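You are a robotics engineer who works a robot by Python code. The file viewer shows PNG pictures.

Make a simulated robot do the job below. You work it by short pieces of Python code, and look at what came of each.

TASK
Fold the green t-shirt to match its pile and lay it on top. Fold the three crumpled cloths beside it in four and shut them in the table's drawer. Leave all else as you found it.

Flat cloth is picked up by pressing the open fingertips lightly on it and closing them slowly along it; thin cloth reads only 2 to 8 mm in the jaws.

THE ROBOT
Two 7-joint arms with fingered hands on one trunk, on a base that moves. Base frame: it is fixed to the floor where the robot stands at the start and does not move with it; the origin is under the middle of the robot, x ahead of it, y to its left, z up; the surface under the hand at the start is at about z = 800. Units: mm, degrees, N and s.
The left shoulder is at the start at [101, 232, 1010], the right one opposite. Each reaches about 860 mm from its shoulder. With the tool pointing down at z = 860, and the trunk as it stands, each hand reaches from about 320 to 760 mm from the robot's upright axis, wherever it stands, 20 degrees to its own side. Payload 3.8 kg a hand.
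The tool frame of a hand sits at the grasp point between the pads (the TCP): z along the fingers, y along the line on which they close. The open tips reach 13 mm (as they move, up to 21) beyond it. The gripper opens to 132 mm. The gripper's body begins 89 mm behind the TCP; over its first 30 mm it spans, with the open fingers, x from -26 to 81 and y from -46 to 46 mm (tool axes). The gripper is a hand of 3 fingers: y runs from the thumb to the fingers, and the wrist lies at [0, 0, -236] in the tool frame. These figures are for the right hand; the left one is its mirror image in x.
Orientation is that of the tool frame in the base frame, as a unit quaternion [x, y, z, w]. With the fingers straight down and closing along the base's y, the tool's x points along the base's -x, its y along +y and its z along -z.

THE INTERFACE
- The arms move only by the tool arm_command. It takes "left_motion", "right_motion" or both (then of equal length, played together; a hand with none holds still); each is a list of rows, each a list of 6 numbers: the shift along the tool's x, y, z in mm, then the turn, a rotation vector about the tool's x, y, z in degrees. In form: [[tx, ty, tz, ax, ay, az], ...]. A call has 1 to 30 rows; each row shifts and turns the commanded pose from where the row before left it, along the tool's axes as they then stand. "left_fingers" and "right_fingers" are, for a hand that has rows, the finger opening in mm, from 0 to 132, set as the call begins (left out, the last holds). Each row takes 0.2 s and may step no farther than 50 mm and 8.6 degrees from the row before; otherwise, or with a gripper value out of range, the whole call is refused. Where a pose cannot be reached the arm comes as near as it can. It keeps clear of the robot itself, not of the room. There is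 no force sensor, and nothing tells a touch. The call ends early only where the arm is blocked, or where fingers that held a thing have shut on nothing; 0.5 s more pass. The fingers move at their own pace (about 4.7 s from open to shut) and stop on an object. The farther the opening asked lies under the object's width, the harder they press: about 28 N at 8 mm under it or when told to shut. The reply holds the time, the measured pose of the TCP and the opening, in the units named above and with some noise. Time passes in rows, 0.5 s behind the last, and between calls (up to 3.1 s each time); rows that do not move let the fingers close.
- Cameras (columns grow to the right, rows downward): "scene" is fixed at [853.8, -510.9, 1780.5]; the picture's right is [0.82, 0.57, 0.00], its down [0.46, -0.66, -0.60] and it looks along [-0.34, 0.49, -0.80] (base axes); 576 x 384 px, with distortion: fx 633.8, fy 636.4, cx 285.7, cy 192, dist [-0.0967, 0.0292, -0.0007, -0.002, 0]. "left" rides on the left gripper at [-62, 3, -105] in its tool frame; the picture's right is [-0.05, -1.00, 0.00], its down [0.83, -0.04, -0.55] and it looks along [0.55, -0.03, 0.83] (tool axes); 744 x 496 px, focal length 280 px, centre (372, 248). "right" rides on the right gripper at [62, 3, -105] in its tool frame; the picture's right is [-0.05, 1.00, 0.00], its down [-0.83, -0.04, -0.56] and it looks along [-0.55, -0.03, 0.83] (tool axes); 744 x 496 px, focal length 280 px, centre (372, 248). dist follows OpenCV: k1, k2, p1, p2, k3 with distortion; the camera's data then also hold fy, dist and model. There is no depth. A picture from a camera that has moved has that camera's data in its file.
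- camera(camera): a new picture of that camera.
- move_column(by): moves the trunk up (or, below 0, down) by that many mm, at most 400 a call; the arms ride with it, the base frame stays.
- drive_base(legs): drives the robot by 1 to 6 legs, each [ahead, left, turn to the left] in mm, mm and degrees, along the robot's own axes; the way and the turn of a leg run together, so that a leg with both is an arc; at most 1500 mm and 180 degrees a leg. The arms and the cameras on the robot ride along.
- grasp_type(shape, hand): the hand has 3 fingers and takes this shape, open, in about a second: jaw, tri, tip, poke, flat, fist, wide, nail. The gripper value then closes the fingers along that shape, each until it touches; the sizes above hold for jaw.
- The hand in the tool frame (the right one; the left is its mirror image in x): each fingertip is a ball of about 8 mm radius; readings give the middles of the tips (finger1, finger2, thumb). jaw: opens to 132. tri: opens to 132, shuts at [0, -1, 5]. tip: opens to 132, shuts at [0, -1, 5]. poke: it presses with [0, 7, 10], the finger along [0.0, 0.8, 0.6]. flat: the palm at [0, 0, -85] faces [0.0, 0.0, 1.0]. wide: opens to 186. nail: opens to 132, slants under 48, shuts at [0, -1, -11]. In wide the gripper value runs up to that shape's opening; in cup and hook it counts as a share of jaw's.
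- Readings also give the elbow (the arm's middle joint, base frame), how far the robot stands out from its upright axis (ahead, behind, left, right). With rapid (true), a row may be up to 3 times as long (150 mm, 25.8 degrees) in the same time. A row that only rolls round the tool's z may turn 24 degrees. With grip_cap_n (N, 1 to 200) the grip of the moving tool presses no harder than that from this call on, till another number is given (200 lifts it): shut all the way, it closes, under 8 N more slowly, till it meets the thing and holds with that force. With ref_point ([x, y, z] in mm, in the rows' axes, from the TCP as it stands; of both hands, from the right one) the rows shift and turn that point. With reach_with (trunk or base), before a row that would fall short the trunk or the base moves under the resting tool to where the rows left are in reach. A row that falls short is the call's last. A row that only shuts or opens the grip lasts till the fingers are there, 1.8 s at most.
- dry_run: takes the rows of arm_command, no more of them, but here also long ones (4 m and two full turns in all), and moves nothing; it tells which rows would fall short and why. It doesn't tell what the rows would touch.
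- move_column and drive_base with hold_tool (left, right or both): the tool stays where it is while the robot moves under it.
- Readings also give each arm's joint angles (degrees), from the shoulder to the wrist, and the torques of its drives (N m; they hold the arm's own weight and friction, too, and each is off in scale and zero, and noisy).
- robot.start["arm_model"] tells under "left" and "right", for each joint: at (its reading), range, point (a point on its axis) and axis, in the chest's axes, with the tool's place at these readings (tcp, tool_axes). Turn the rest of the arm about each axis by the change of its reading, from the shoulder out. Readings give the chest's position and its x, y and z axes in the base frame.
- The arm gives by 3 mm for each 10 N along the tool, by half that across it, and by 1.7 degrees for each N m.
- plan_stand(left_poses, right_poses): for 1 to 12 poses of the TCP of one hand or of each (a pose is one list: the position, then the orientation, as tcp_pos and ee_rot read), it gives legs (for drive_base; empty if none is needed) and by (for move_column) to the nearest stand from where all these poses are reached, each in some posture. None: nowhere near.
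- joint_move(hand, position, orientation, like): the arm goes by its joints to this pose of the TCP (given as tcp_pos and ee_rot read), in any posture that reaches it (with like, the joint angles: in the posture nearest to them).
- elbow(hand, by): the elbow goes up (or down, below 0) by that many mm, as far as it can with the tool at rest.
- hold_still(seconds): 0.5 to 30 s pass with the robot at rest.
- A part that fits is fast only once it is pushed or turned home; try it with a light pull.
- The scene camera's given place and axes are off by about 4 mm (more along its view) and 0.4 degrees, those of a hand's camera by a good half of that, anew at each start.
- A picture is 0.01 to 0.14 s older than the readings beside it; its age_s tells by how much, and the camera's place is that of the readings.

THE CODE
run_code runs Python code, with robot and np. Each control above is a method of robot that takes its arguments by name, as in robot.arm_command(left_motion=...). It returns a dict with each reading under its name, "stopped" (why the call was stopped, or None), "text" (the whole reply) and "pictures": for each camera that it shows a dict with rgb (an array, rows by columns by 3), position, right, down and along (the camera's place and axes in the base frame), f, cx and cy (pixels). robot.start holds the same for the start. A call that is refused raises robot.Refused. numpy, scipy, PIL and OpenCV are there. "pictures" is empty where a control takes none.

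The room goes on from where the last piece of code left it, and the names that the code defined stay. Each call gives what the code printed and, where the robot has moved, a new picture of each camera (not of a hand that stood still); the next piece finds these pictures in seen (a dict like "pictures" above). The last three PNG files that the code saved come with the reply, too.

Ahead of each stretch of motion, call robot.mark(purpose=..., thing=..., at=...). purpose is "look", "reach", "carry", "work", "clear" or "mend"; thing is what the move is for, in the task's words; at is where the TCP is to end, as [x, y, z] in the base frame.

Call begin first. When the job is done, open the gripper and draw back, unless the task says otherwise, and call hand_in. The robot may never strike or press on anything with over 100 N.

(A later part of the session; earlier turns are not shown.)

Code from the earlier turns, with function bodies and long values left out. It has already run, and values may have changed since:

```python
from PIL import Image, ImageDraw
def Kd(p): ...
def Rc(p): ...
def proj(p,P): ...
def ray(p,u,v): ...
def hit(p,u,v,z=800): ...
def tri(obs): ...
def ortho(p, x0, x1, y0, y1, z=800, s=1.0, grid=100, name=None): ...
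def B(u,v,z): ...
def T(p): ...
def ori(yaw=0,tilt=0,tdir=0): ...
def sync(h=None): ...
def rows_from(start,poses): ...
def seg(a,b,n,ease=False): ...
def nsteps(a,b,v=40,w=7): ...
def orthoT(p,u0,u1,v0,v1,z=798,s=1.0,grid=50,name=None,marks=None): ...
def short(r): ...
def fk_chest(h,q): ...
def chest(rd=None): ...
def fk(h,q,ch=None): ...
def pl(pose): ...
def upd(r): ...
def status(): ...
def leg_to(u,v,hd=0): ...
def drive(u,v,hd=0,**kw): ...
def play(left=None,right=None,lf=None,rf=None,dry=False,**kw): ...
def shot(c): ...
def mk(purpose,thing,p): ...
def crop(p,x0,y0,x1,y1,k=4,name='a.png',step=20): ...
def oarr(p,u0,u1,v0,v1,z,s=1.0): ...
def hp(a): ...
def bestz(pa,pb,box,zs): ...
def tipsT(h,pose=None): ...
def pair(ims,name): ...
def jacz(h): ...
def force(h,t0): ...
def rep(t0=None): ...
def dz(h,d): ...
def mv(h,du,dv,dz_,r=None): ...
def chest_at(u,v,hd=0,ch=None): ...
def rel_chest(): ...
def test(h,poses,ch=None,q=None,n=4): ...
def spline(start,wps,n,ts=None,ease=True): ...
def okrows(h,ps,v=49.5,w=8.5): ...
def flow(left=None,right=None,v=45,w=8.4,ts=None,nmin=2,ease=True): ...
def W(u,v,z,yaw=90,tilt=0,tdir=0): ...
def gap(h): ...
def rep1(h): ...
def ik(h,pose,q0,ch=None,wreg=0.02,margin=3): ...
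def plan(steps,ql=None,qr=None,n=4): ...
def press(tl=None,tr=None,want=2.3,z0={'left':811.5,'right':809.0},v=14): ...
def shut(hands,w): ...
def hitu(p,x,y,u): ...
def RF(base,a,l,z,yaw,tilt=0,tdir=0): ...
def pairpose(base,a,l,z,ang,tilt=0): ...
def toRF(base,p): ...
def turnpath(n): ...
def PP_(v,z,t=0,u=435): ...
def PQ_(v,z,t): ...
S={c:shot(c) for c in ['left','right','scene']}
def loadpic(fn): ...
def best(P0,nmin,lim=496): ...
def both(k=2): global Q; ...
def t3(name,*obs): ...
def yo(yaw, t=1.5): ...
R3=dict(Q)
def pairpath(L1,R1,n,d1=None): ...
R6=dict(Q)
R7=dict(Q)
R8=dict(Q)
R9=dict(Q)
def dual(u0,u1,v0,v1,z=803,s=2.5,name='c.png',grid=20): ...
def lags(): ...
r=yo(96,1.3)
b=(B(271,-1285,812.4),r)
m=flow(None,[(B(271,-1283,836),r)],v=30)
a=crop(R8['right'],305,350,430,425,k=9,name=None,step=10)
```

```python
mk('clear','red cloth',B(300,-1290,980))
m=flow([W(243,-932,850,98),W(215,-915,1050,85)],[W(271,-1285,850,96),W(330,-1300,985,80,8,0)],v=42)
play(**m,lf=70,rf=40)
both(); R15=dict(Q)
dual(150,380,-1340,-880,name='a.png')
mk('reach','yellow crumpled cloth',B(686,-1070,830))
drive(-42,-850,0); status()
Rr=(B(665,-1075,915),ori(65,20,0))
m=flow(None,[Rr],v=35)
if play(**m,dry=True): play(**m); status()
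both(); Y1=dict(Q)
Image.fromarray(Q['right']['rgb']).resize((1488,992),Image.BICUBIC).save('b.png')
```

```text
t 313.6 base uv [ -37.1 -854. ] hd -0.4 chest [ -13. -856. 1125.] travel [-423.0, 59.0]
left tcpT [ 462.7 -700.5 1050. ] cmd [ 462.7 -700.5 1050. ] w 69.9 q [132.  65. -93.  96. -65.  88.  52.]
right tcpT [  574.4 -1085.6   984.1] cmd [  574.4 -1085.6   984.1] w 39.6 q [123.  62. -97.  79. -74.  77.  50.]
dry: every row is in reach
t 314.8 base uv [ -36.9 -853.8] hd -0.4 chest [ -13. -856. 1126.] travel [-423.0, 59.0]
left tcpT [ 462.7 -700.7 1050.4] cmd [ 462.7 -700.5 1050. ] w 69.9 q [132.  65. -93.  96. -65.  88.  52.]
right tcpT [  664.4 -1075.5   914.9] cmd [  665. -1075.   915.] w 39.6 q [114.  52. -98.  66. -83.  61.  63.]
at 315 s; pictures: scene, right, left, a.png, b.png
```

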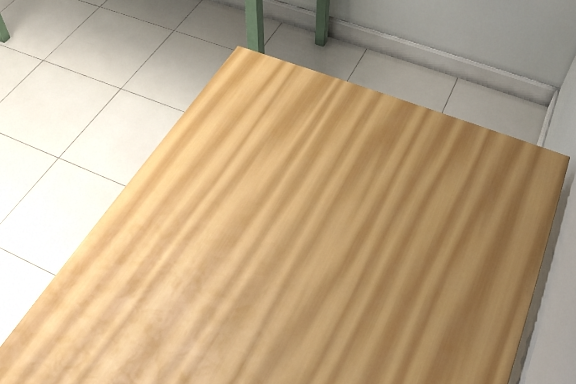

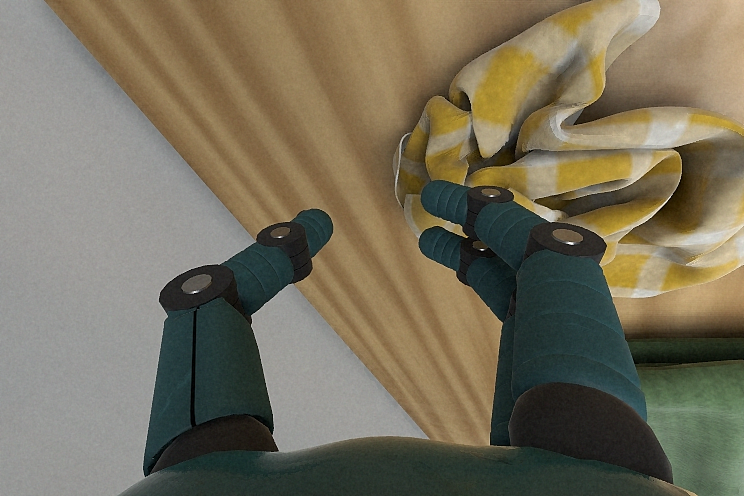

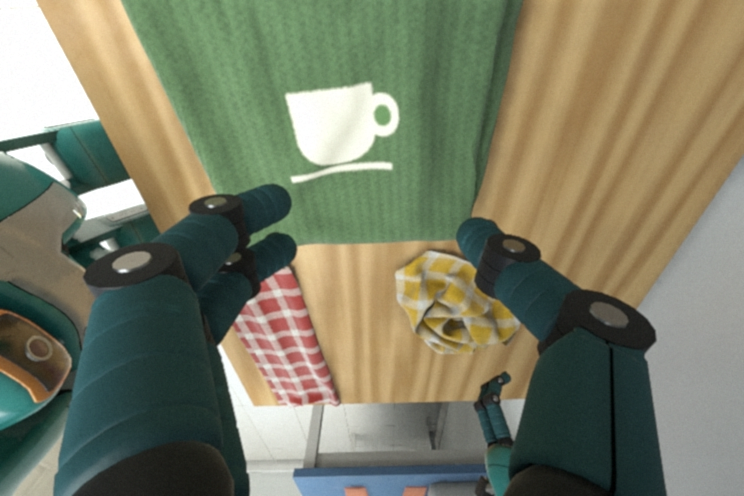

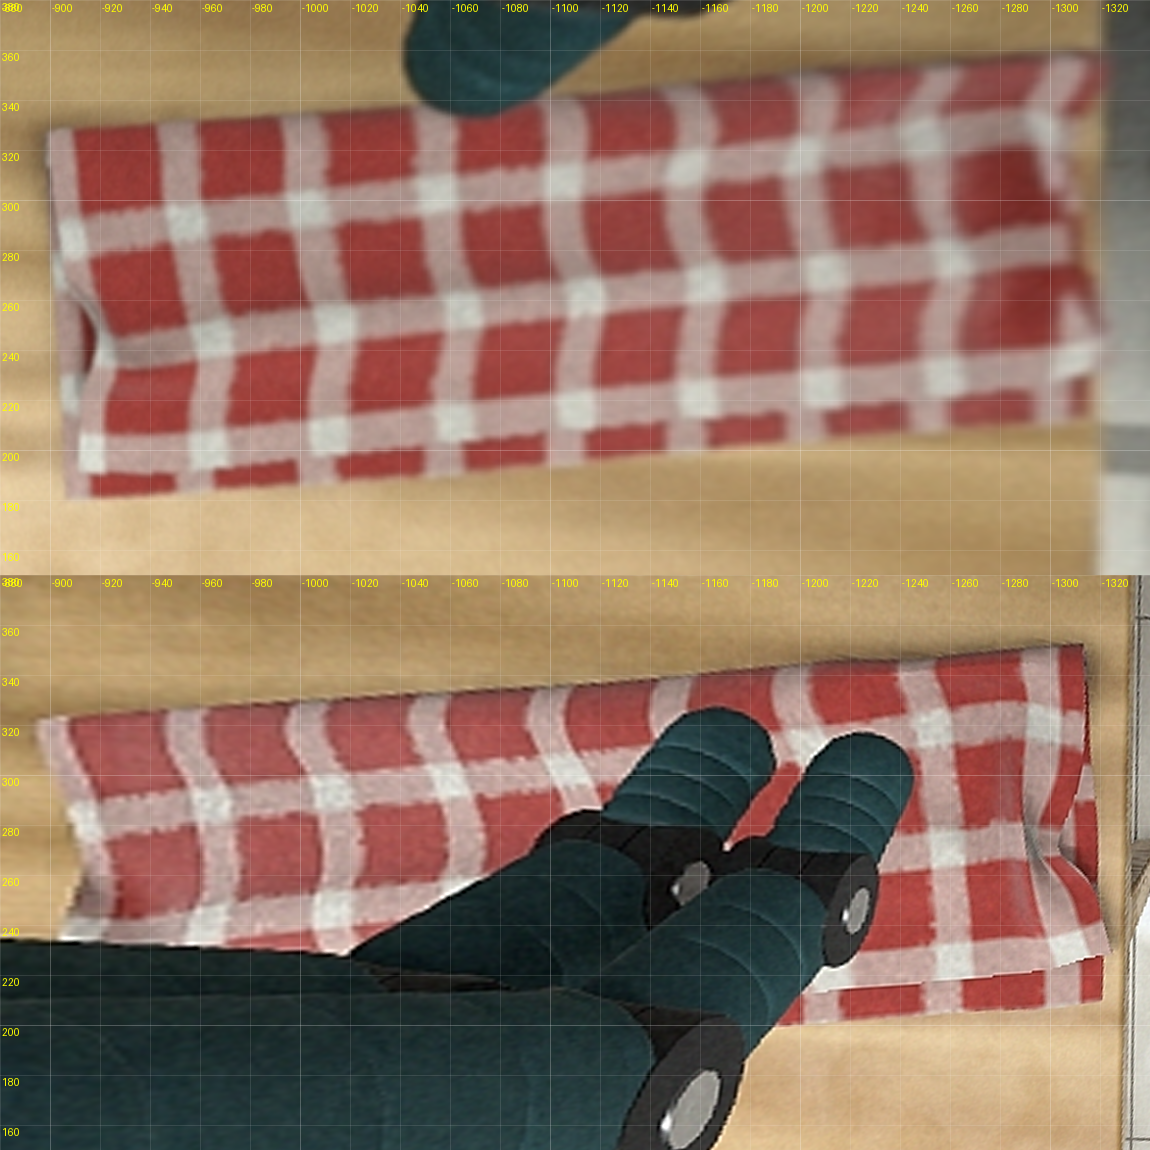

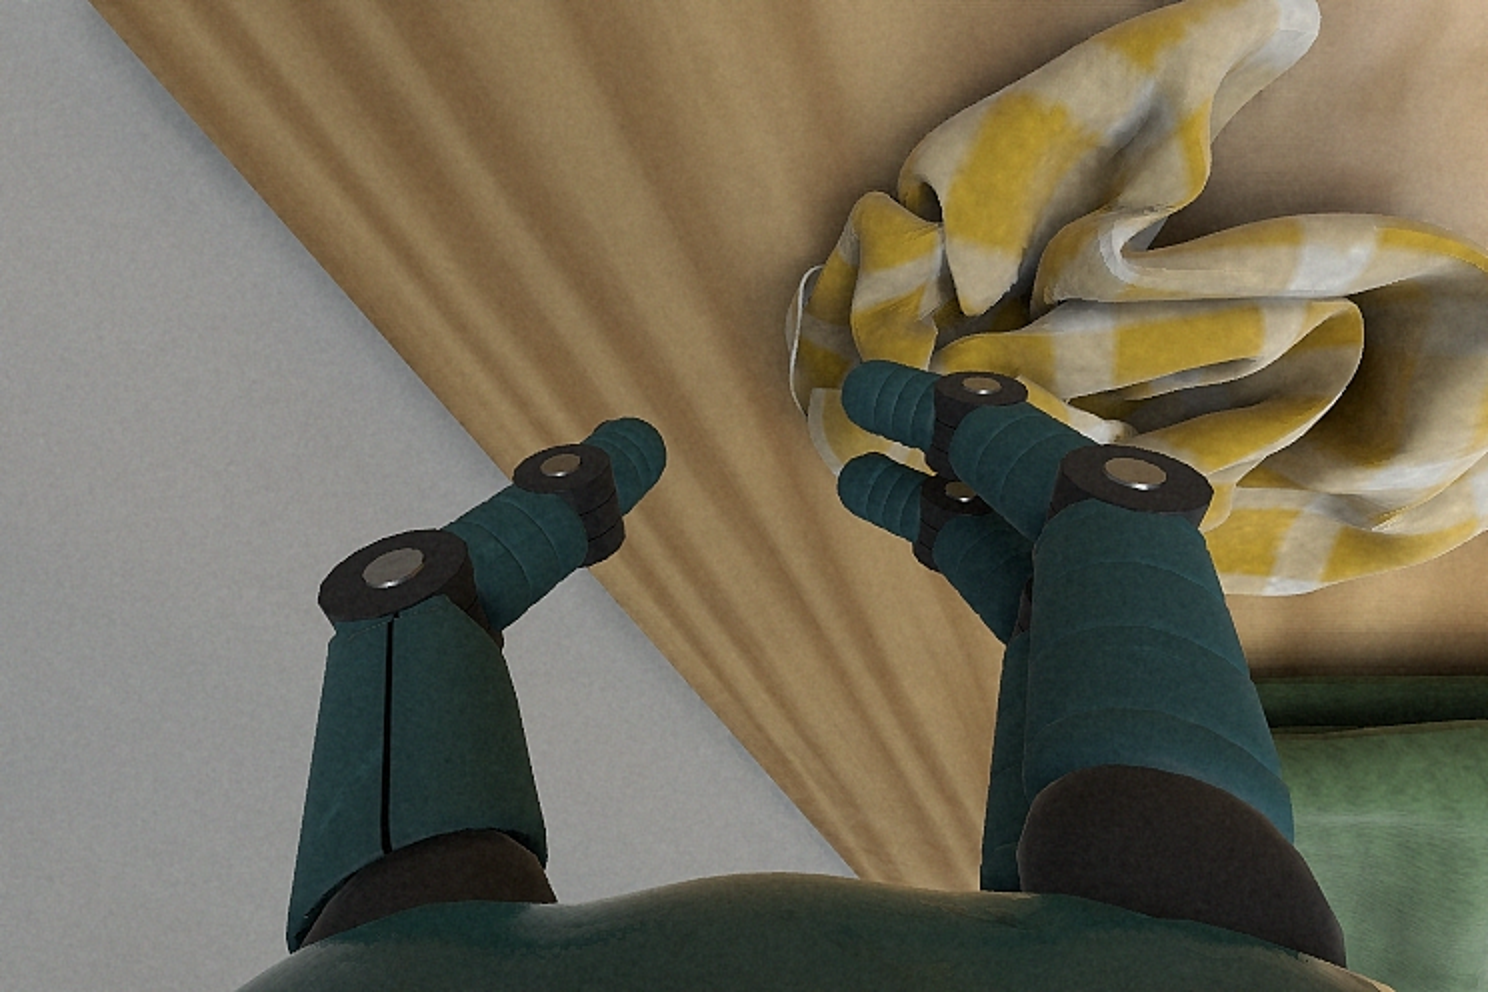

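```python
crop(Q['right'],375,80,505,250,k=7,name='a.png',step=10)
r_=Q['right']
for x,y in((411,133),(402,140),(399,160),(396,185),(404,207),(404,195),(393,165),(427,150),(426,170)):
    print((x,y),[(z,np.round(T(hit(r_,x,y,z))[:2]).tolist()) for z in(802,820,835,845)])
def epi(pa,x,y,pb,zs=(800,810,820,830,840,850)):
    return [(z,np.round(proj(pb,hit(pa,x,y,z))[0],1).tolist()) for z in zs]
print(epi(R9['right'],323,423.5,r_)); print(epi(R9['right'],320,397,r_)); print(epi(R9['right'],335,425,r_)); print(epi(R9['right'],335,421,r_))
print(epi(R3['left'],640,69,r_))
```

```text
(411, 133) [(802, [669.0, -1079.0]), (820, [663.0, -1084.0]), (835, [658.0, -1088.0]), (845, [655.0, -1090.0])]
(402, 140) [(802, [678.0, -1077.0]), (820, [671.0, -1082.0]), (835, [665.0, -1086.0]), (845, [661.0, -1089.0])]
(399, 160) [(802, [686.0, -1064.0]), (820, [679.0, -1070.0]), (835, [673.0, -1075.0]), (845, [668.0, -1078.0])]
(396, 185) [(802, [698.0, -1045.0]), (820, [690.0, -1053.0]), (835, [682.0, -1059.0]), (845, [678.0, -1063.0])]
(404, 207) [(802, [701.0, -1023.0]), (820, [692.0, -1033.0]), (835, [685.0, -1041.0]), (845, [680.0, -1046.0])]
(404, 195) [(802, [696.0, -1034.0]), (820, [687.0, -1043.0]), (835, [680.0, -1050.0]), (845, [676.0, -1055.0])]
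(393, 165) [(802, [693.0, -1062.0]), (820, [685.0, -1068.0]), (835, [678.0, -1073.0]), (845, [673.0, -1077.0])]
(427, 150) [(802, [663.0, -1063.0]), (820, [658.0, -1069.0]), (835, [653.0, -1074.0]), (845, [650.0, -1078.0])]
(426, 170) [(802, [670.0, -1049.0]), (820, [664.0, -1056.0]), (835, [659.0, -1062.0]), (845, [655.0, -1066.0])]
[(800, [361.7, 212.1]), (810, [369.4, 202.3]), (820, [378.8, 190.5]), (830, [390.3, 176.0]), (840, [404.9, 157.6]), (850, [423.9, 133.5])]
[(800, [399.1, 136.3]), (810, [411.3, 119.1]), (820, [426.6, 97.7]), (830, [446.1, 70.4]), (840, [472.0, 34.2]), (850, [507.8, -16.0])]
[(800, [378.1, 224.8]), (810, [386.4, 215.8]), (820, [396.5, 204.9]), (830, [408.8, 191.5]), (840, [424.4, 174.6]), (850, [444.7, 152.6])]
[(800, [384.1, 215.5]), (810, [393.0, 205.7]), (820, [403.8, 193.8]), (830, [417.2, 179.1]), (840, [434.2, 160.4]), (850, [456.4, 136.0])]
[(800, [357.2, 142.7]), (810, [362.7, 151.2]), (820, [368.6, 160.3]), (830, [374.9, 170.1]), (840, [381.8, 180.7]), (850, [389.2, 192.2])]
at 315 s; pictures: a.png
```

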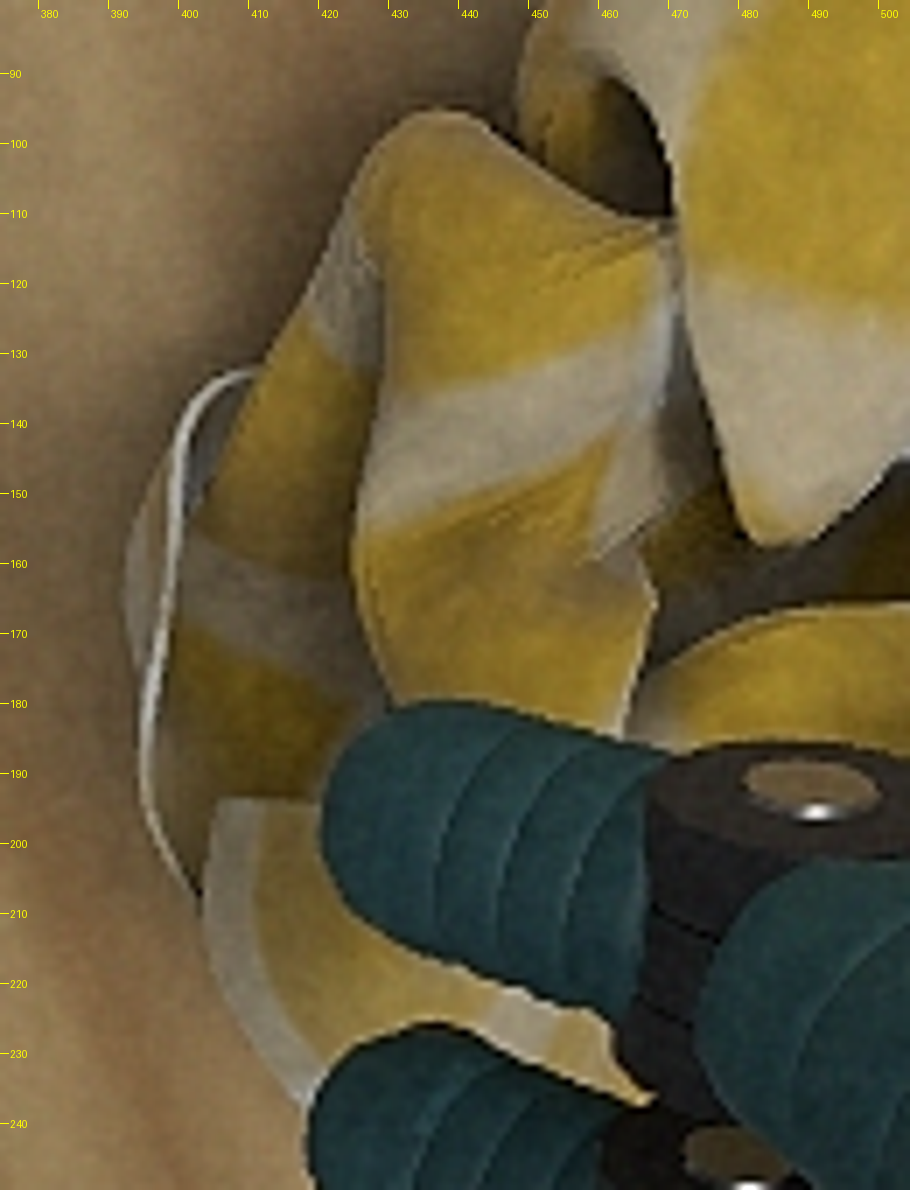

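```python
r=drive(-37,-854,22,hold_tool='right'); print(r.get('stopped')); status()
Rr=(B(700,-1030,885),ori(72,0,0))
m=flow(None,[Rr],v=25)
if play(**m,dry=True): play(**m,rf=34); status()
Q['right']=shot('right'); Y2=dict(Q)
crop(Q['right'],280,60,600,320,k=4,name='a.png',step=10)
```

```text
None
t 318.4 base uv [ -36.4 -853.3] hd 22.4 chest [ -14. -846. 1125.] travel [-423.0, 59.0]
left tcpT [ 364.6 -520.8 1050.1] cmd [ 364.6 -520.8 1050.1] w 69.9 q [132.  65. -93.  96. -65.  88.  52.]
right tcpT [  665.4 -1073.2   914.4] cmd [  665.4 -1073.2   914.4] w 39.6 q [ 114.   92. -106.   94.  -90.   58.   75.]
dry: every row is in reach
t 319.7 base uv [ -36.4 -853.3] hd 22.3 chest [ -14. -846. 1125.] travel [-423.0, 59.0]
left tcpT [ 364.8 -521.  1050.4] cmd [ 364.6 -520.8 1050.1] w 69.9 q [132.  65. -93.  96. -65.  88.  52.]
right tcpT [  699.5 -1029.4   885.5] cmd [  700. -1030.   885.] w 34.2 q [ 107.   67. -101.   52.  -66.   77.   44.]
at 320 s; pictures: scene, right, left, a.png
```

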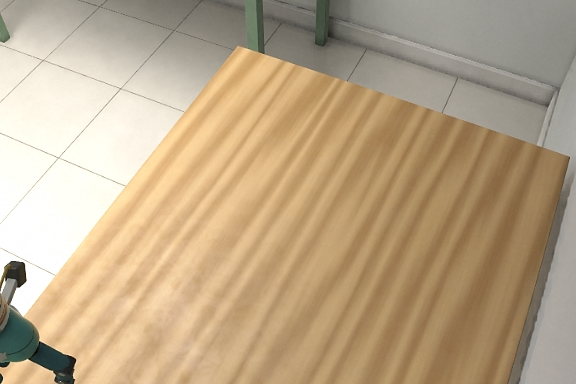

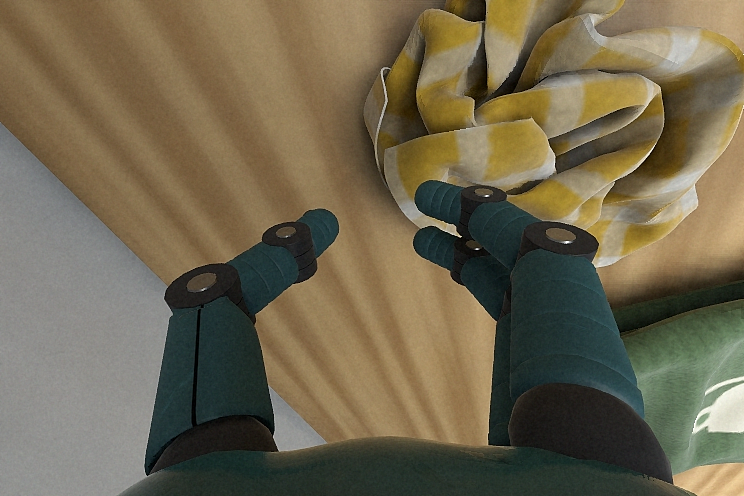

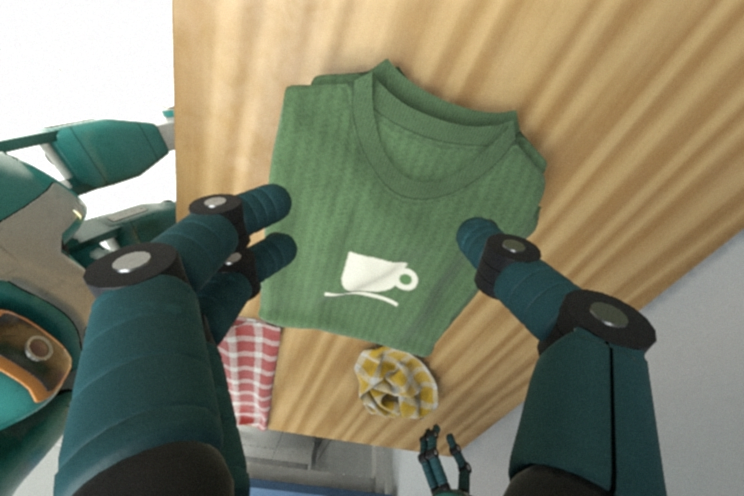

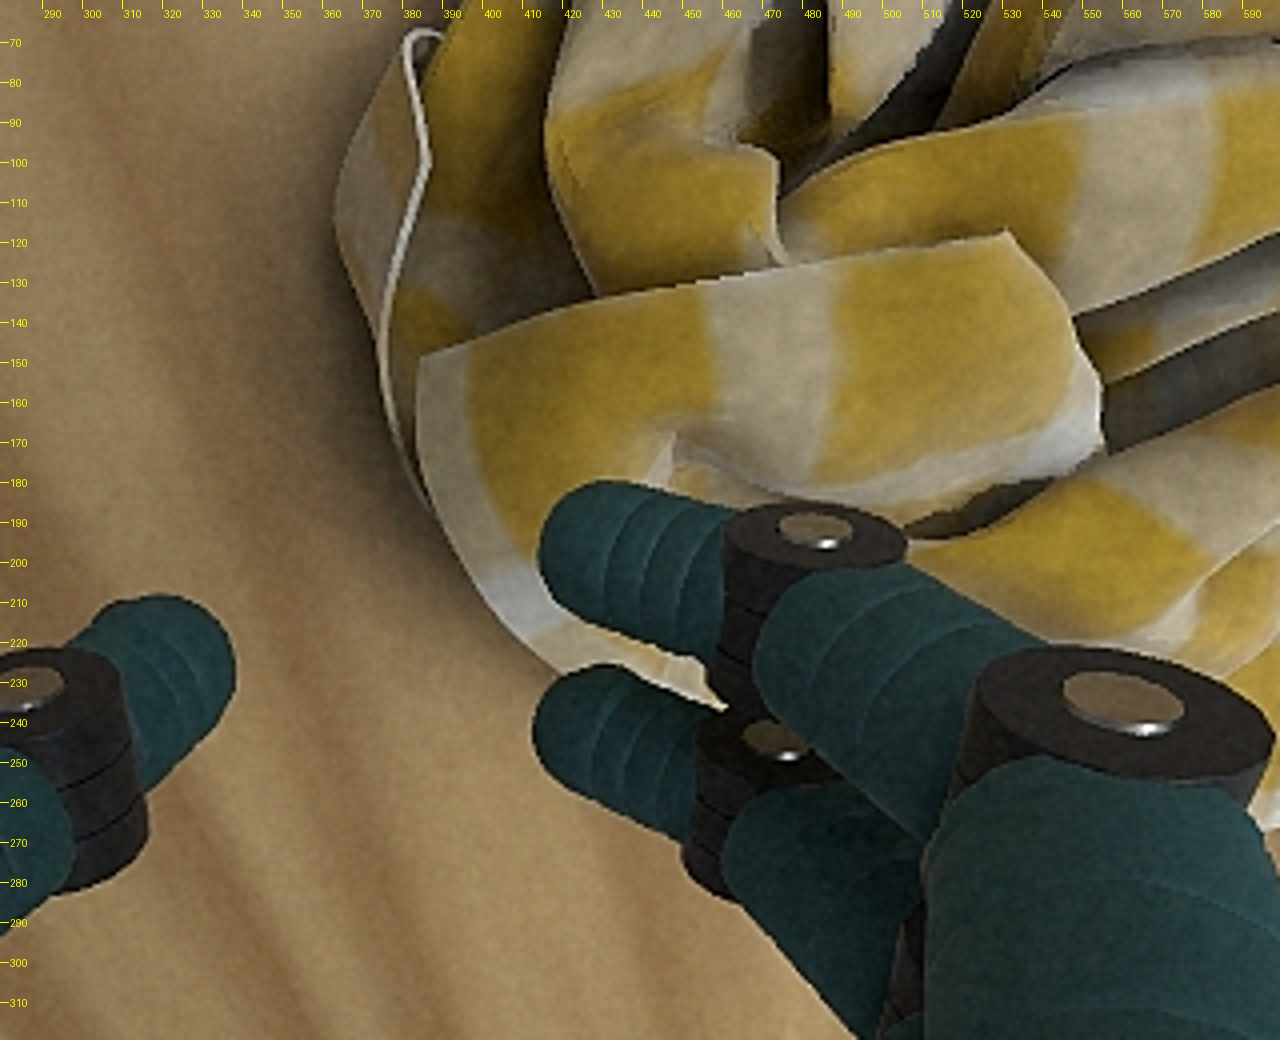

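```python
p1,p2=Y1['right'],Y2['right']
t3('K1',(p1,405.5,193.5),(p2,384,148.5))
t3('K1 stripe in',(p1,412,194),(p2,396,145.5))
t3('wall top',(p1,399,160),(p2,386,100))
t3('wall end',(p1,409,133),(p2,386,67.5))
t3('white0 out',(p1,415,234),(p2,399,207))
t3('s2 cross',(p1,447,226),(p2,445,172))
t3('K1 w/ R9',(p2,384,148.5),(R9['right'],335,421))
t3('edge2 kink',(p2,531,117),(R9['right'],366,416))
for n,(x,y) in dict(K1=(384,148.5),r1=(384,170),r2=(390,190),w0=(403,212),r3=(418,228),e2a=(420,137),e2b=(456,130),e2c=(487,125),wall1=(375,150),wall2=(384,182)).items():
    print(n,[(z,np.round(T(hit(p2,x,y,z))[:2]).tolist()) for z in(803,815,825,835)])
```

```text
K1 [  685.8 -1044.1   820.2] [[-0.4, -0.3], [0.5, 0.4]]
K1 stripe in [  678.7 -1044.7   825.9] [[-0.3, -0.3], [0.3, 0.3]]
wall top [  677.1 -1069.5   822.8] [[1.5, 1.3], [-1.9, -2.0]]
wall end [  670.7 -1080.6   803.3] [[-0.8, -0.6], [1.0, 0.9]]
white0 out [  688.9 -1011.2   830.6] [[0.7, 0.9], [-1.0, -1.1]]
s2 cross [  657.7 -1026.1   846.1] [[-2.3, -2.6], [3.1, 3.1]]
K1 w/ R9 [  686.  -1044.5   820.6] [[-0.0, -0.0], [0.0, -0.0]]
edge2 kink [  614.3 -1040.8   839.8] [[-4.3, -4.8], [2.1, 1.4]]
K1 [(803, [687.0, -1040.0]), (815, [686.0, -1043.0]), (825, [686.0, -1046.0]), (835, [685.0, -1048.0])]
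r1 [(803, [692.0, -1027.0]), (815, [691.0, -1031.0]), (825, [690.0, -1034.0]), (835, [689.0, -1037.0])]
r2 [(803, [692.0, -1012.0]), (815, [691.0, -1016.0]), (825, [691.0, -1021.0]), (835, [690.0, -1025.0])]
w0 [(803, [689.0, -992.0]), (815, [688.0, -998.0]), (825, [688.0, -1003.0]), (835, [687.0, -1008.0])]
r3 [(803, [682.0, -975.0]), (815, [682.0, -982.0]), (825, [682.0, -988.0]), (835, [682.0, -994.0])]
e2a [(803, [663.0, -1038.0]), (815, [664.0, -1042.0]), (825, [665.0, -1044.0]), (835, [666.0, -1047.0])]
e2b [(803, [641.0, -1034.0]), (815, [643.0, -1038.0]), (825, [645.0, -1041.0]), (835, [647.0, -1044.0])]
e2c [(803, [622.0, -1030.0]), (815, [626.0, -1034.0]), (825, [629.0, -1037.0]), (835, [632.0, -1040.0])]
wall1 [(803, [693.0, -1041.0]), (815, [692.0, -1044.0]), (825, [691.0, -1047.0]), (835, [690.0, -1049.0])]
wall2 [(803, [694.0, -1019.0]), (815, [693.0, -1023.0]), (825, [692.0, -1027.0]), (835, [692.0, -1031.0])]
at 320 s; pictures: none, as the robot has not moved
```

```python
r=yo(0,25); ax=r.apply([0,0,1]); G=B(672,-1034,826)
mk('reach','yellow crumpled cloth',G)
m=flow(None,[(B(684,-1050,888),yo(30,14)),(G-ax*42,r)],v=25)
ok=play(**{'right':m['right']+[(G,r)]},dry=True)
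if ok: play(**m,rf=34); status()
Q['right']=shot('right'); Y3=dict(Q)
def showtips(h,pose,op,name='a.png',box=(230,60,560,330),k=4):
    im=crop(Q[h],*box,k=k,name=None,step=10); d=ImageDraw.Draw(im)
    for t in([12,op/2+8,5],[-12,op/2+8,5],[0,-op/2-8,4]):
        X=pose[0]+pose[1].apply(t); x,y=proj(Q[h],X)[0]; rad=8*280/np.dot(X-np.array(Q[h]['position']),Q[h]['along'])*k
        x,y=(x-box[0]+.5)*k,(y-box[1]+.5)*k; d.ellipse([x-rad,y-rad,x+rad,y+rad],outline=(255,0,0),width=2)
    im.save(name)
showtips('right',(G,r),34)
```

```text
dry: every row is in reach
t 322.7 base uv [ -36.4 -853.3] hd 22.3 chest [ -14. -846. 1125.] travel [-423.0, 59.0]
left tcpT [ 364.7 -520.9 1050.3] cmd [ 364.6 -520.8 1050.1] w 69.9 q [132.  65. -93.  96. -65.  88.  52.]
right tcpT [  672.  -1052.2   864.5] cmd [  672.  -1051.7   864.1] w 34.2 q [ 98.  81. -99.  60. -41.  65.  98.]
at 323 s; pictures: scene, right, a.png
```

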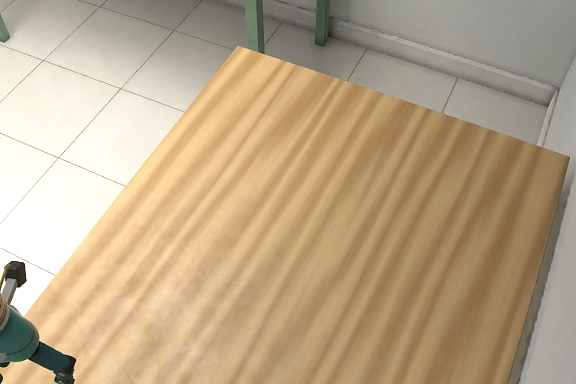

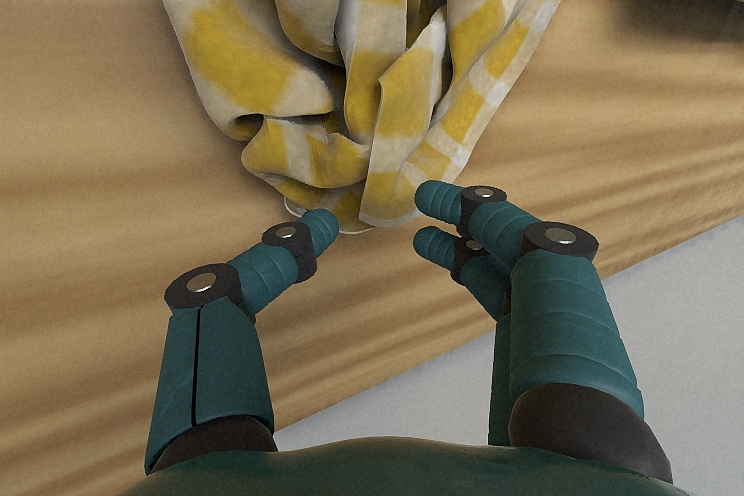

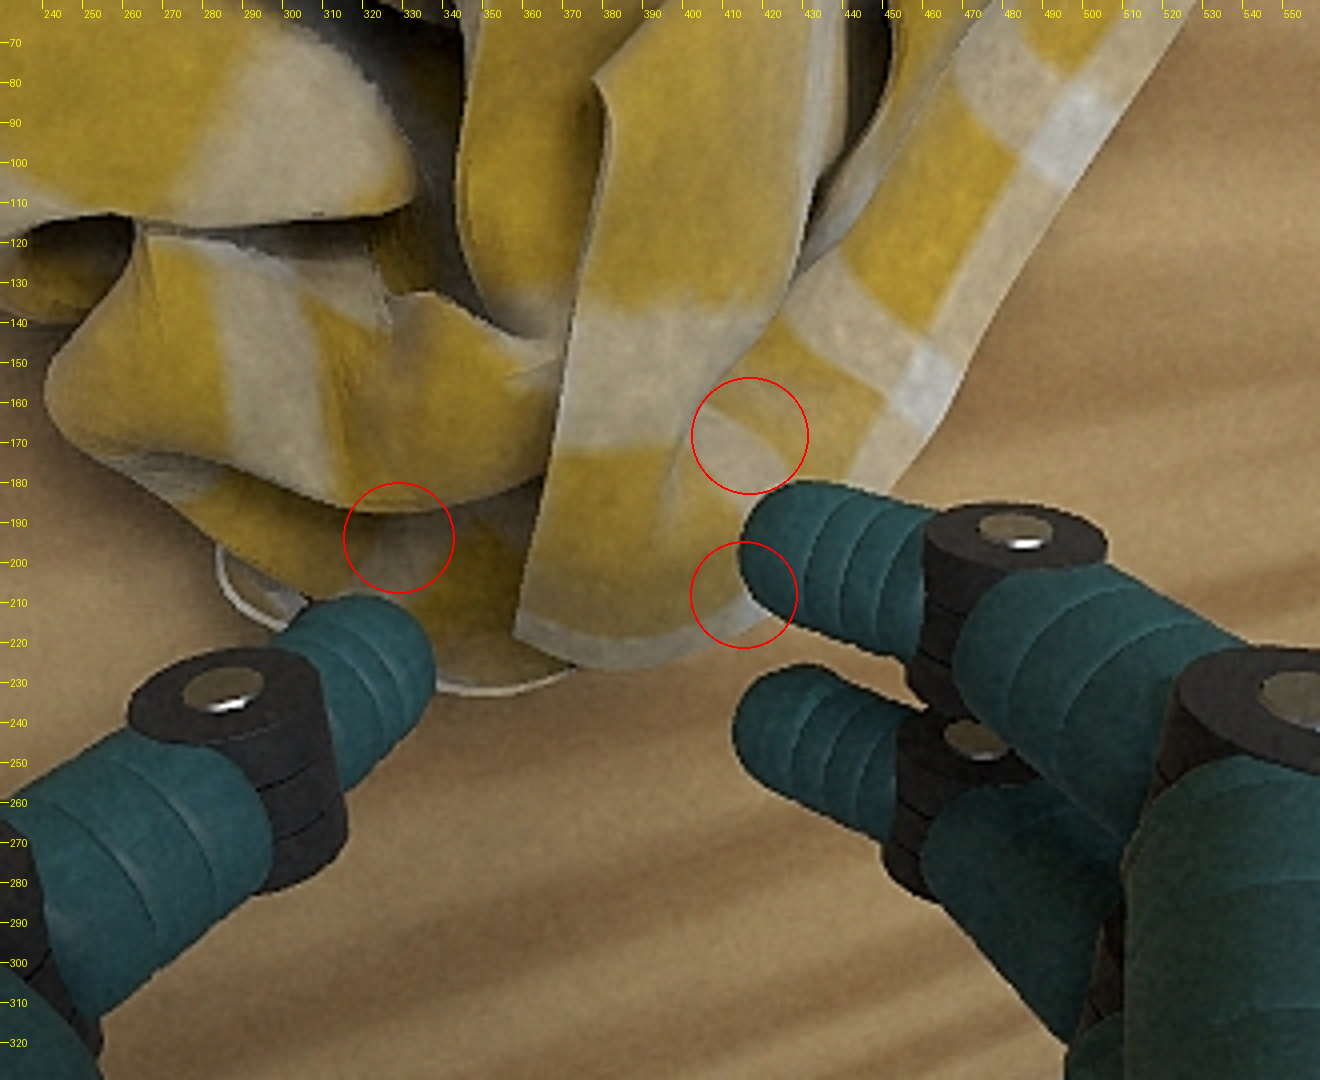

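```python
G2=B(673,-1027,828)
m=flow(None,[(B(673,-1040,838),r),(B(673,-1033,827),r),(G2,r)],v=12)
play(**m)
Q['right']=shot('right'); a=crop(Q['right'],250,120,500,310,k=4,name=None,step=10)
shut(['right'],34)
Q['right']=shot('right'); b=crop(Q['right'],250,120,500,310,k=4,name=None,step=10); pair([a,b],'a.png')
```

```text
right gap 10.3 [[11.7, 4.2, 5.7], [-11.7, 2.9, 5.7], [-0.6, -6.8, 5.4]] w 0.0
at 327 s; pictures: scene, right, a.png
```

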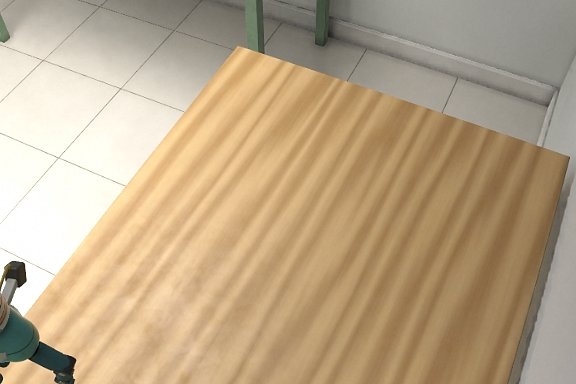

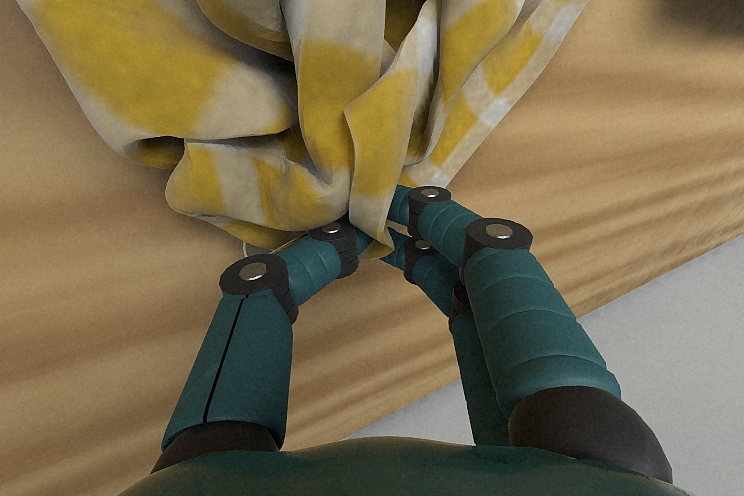

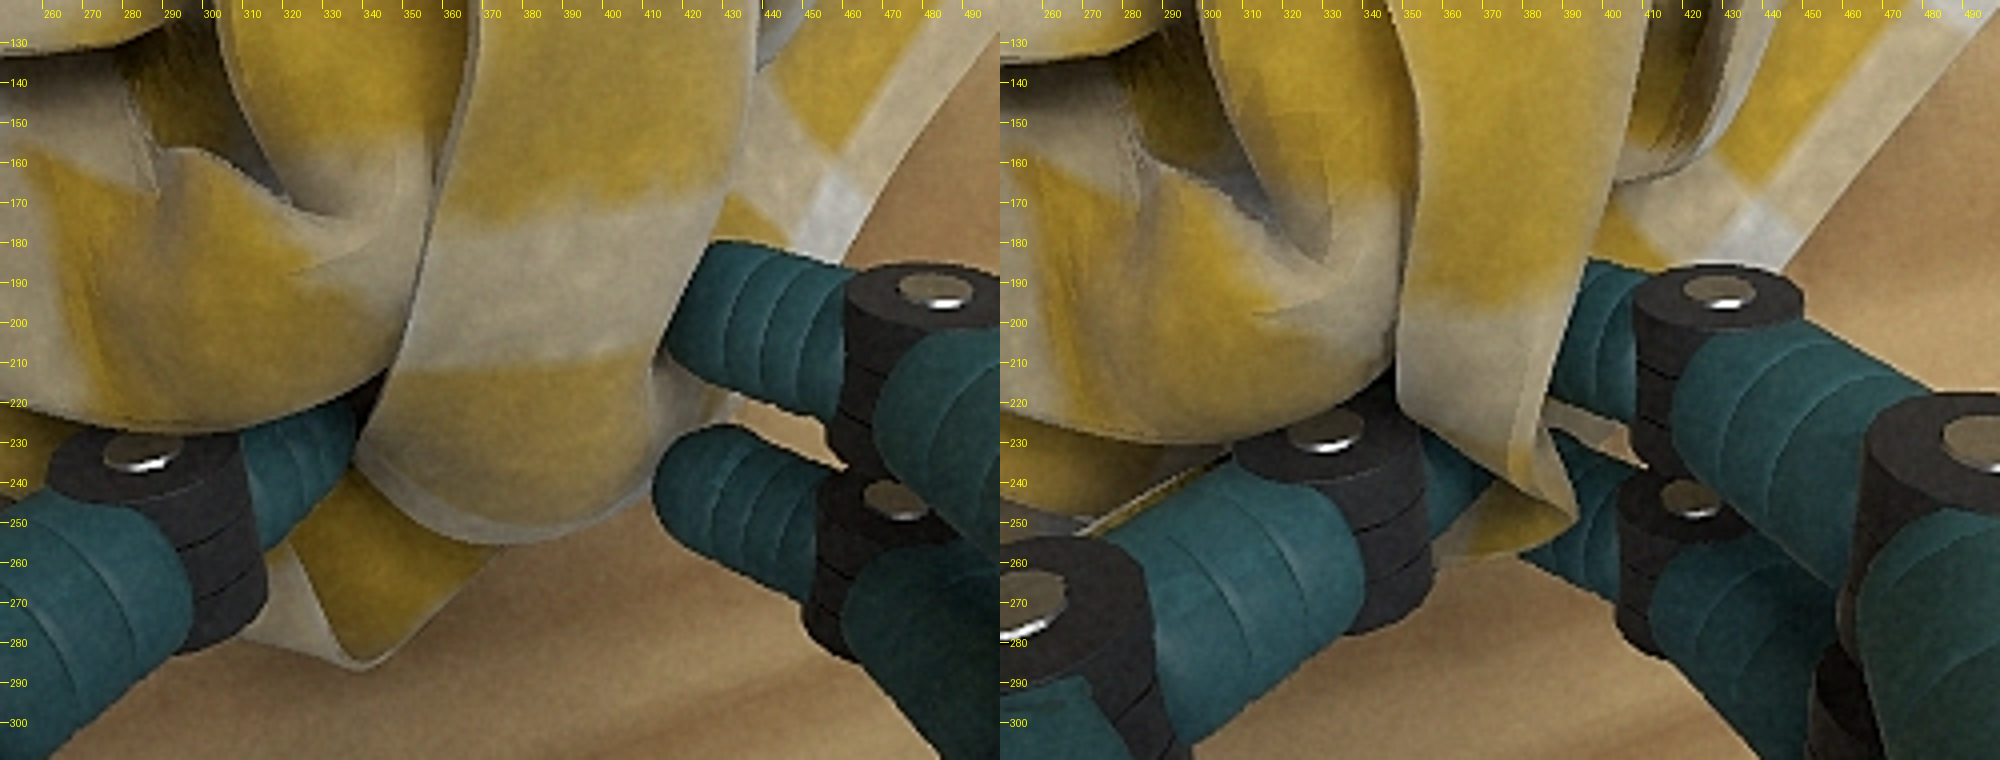

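```python
mk('work','yellow crumpled cloth',B(560,-1010,1300))
Rw=[(B(665,-1025,900),ori(3,25,85)),(B(615,-1020,1090),ori(15,28,60)),(B(560,-1015,1305),ori(25,35,40))]
Lw=[(B(420,-640,1075),ori(95,20,-80)),(B(470,-760,1090),ori(105,45,-72))]
m=flow(Lw,Rw,v=42)
print(len(m['right']))
if play(**m,dry=True):
    play(**m,lf=60); status(); print(gap('right'))
both(); Y4=dict(Q)
for c_ in Q: Image.fromarray(Q[c_]['rgb']).resize((1488,992),Image.BICUBIC).save(f'n_{c_}.png')
```

```text
15
dry: every row is in reach
t 330.8 base uv [ -36.4 -853.3] hd 22.3 chest [ -15. -847. 1126.] travel [-423.0, 59.0]
left tcpT [ 470.2 -760.3 1089.6] cmd [ 470. -760. 1090.] w 59.3 q [120.  48. -77.  86. -51.  56.  52.]
right tcpT [  559.  -1015.2  1305.2] cmd [  560. -1015.  1305.] w 0.0 q [145.  96. -76.  86. -71.  98. 116.]
10.3
at 331 s; pictures: scene, right, left, n_left.png, n_right.png
```

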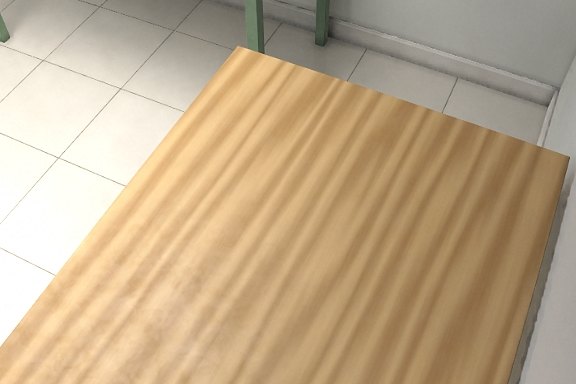

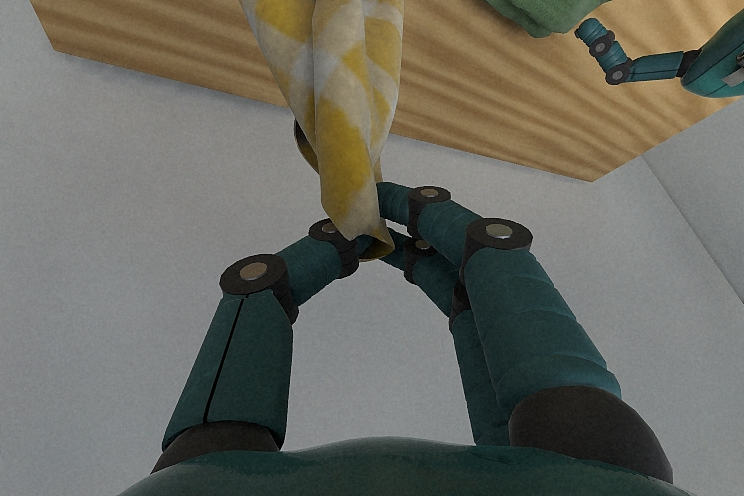

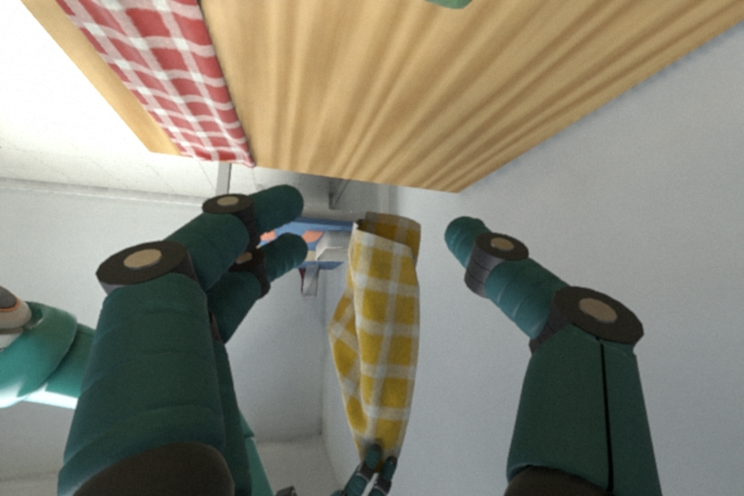

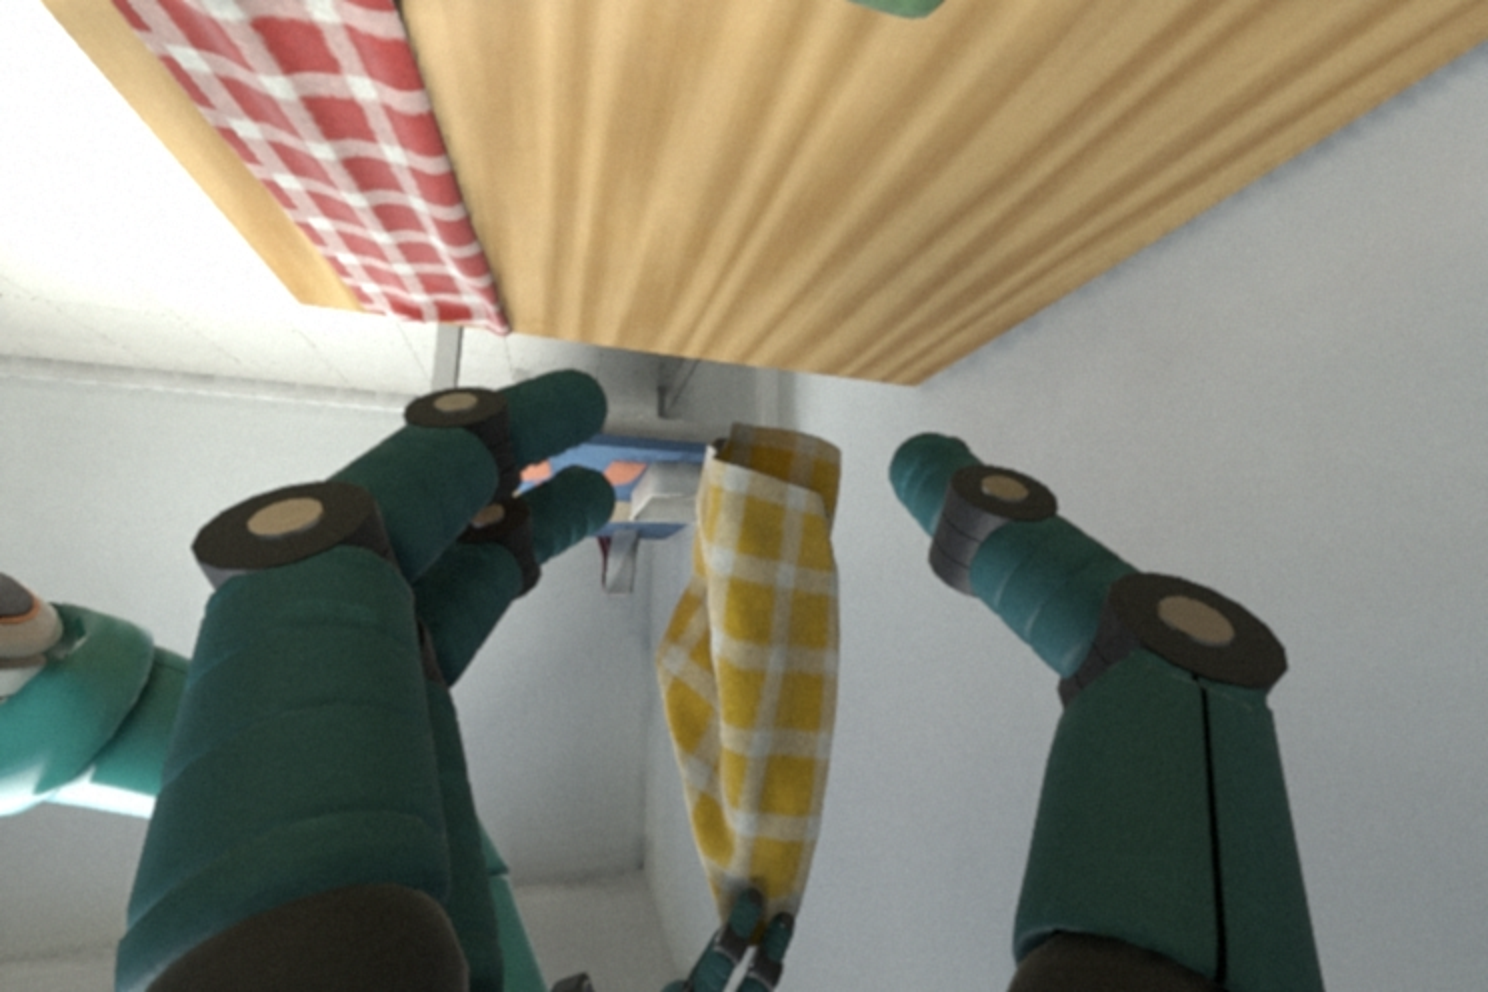

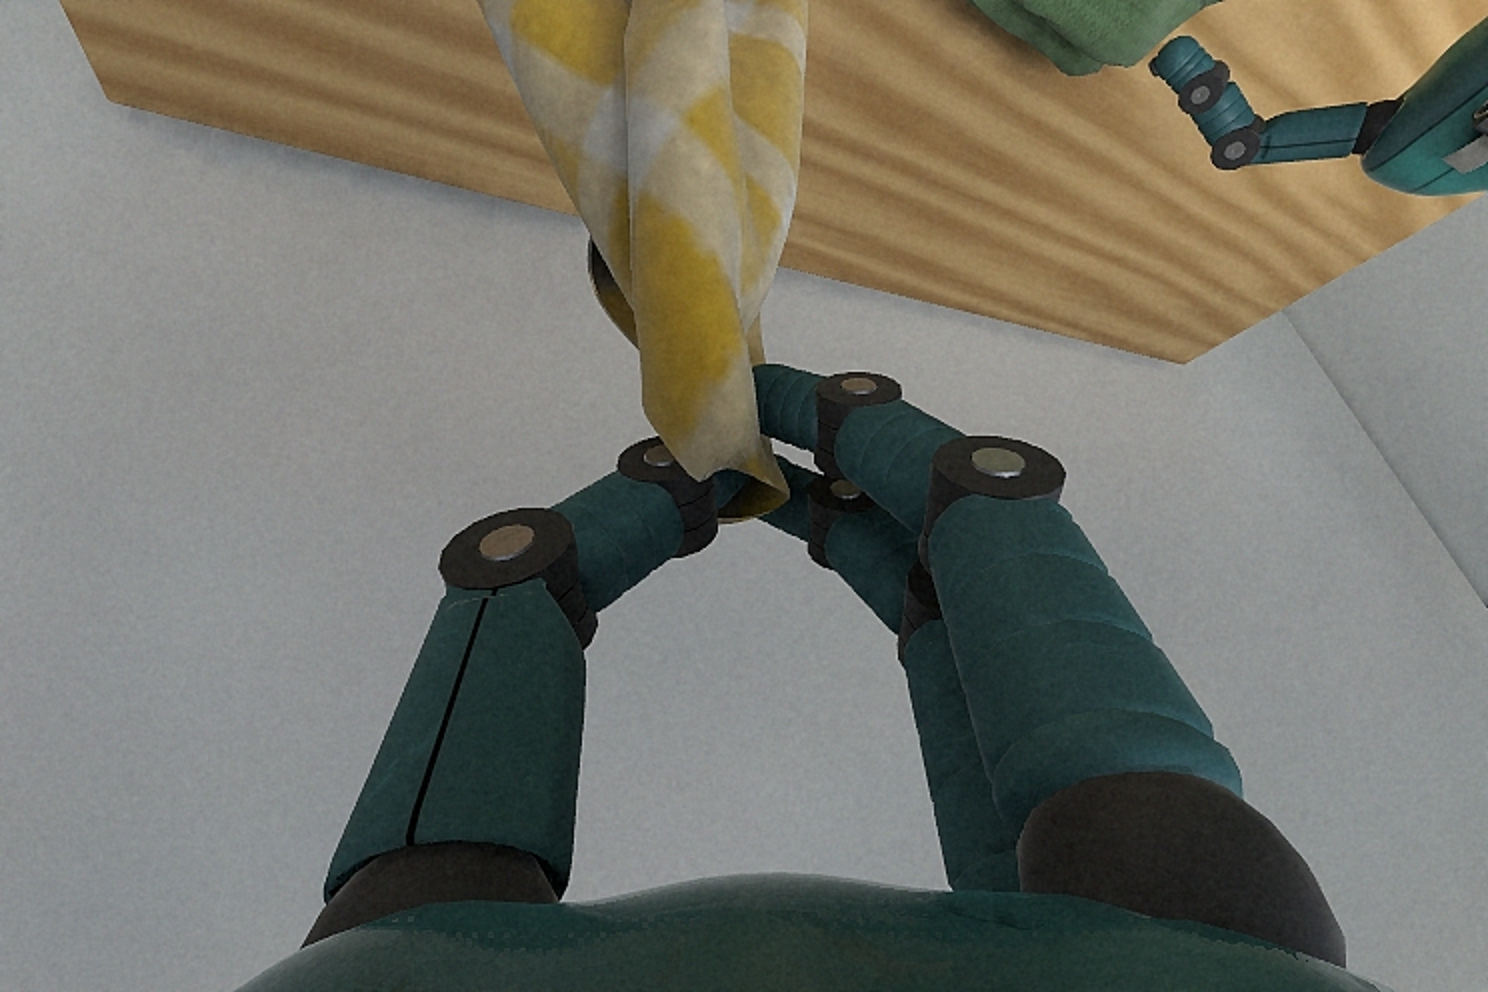

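```python
crop(Q['left'],305,195,445,496,k=5,name='a.png',step=10)
crop(Q['right'],225,0,425,280,k=5,name='b.png',step=10)
l=Q['left']
print('cam',T(np.array(l['position'])))
for n,(x,y) in dict(c1=(356,223),c2=(367,212),c3=(418,225),c4=(410,250),side=(329,330)).items():
    d=ray(l,x,y); o=np.array(l['position'])
    print(n,[(s,np.round(T(o+d*s)).tolist()) for s in(330,380,430)])
```

```text
cam [ 433.40274295 -648.43423136 1119.7       ]
c1 [(330, [513.0, -955.0, 1026.0]), (380, [525.0, -1001.0, 1012.0]), (430, [537.0, -1048.0, 998.0])]
c2 [(330, [524.0, -948.0, 1014.0]), (380, [538.0, -993.0, 998.0]), (430, [552.0, -1038.0, 982.0])]
c3 [(330, [581.0, -930.0, 1030.0]), (380, [603.0, -972.0, 1016.0]), (430, [625.0, -1015.0, 1002.0])]
c4 [(330, [575.0, -940.0, 1058.0]), (380, [596.0, -984.0, 1048.0]), (430, [617.0, -1029.0, 1039.0])]
side [(330, [488.0, -973.0, 1148.0]), (380, [496.0, -1022.0, 1152.0]), (430, [504.0, -1071.0, 1157.0])]
at 331 s; pictures: a.png, b.png
```

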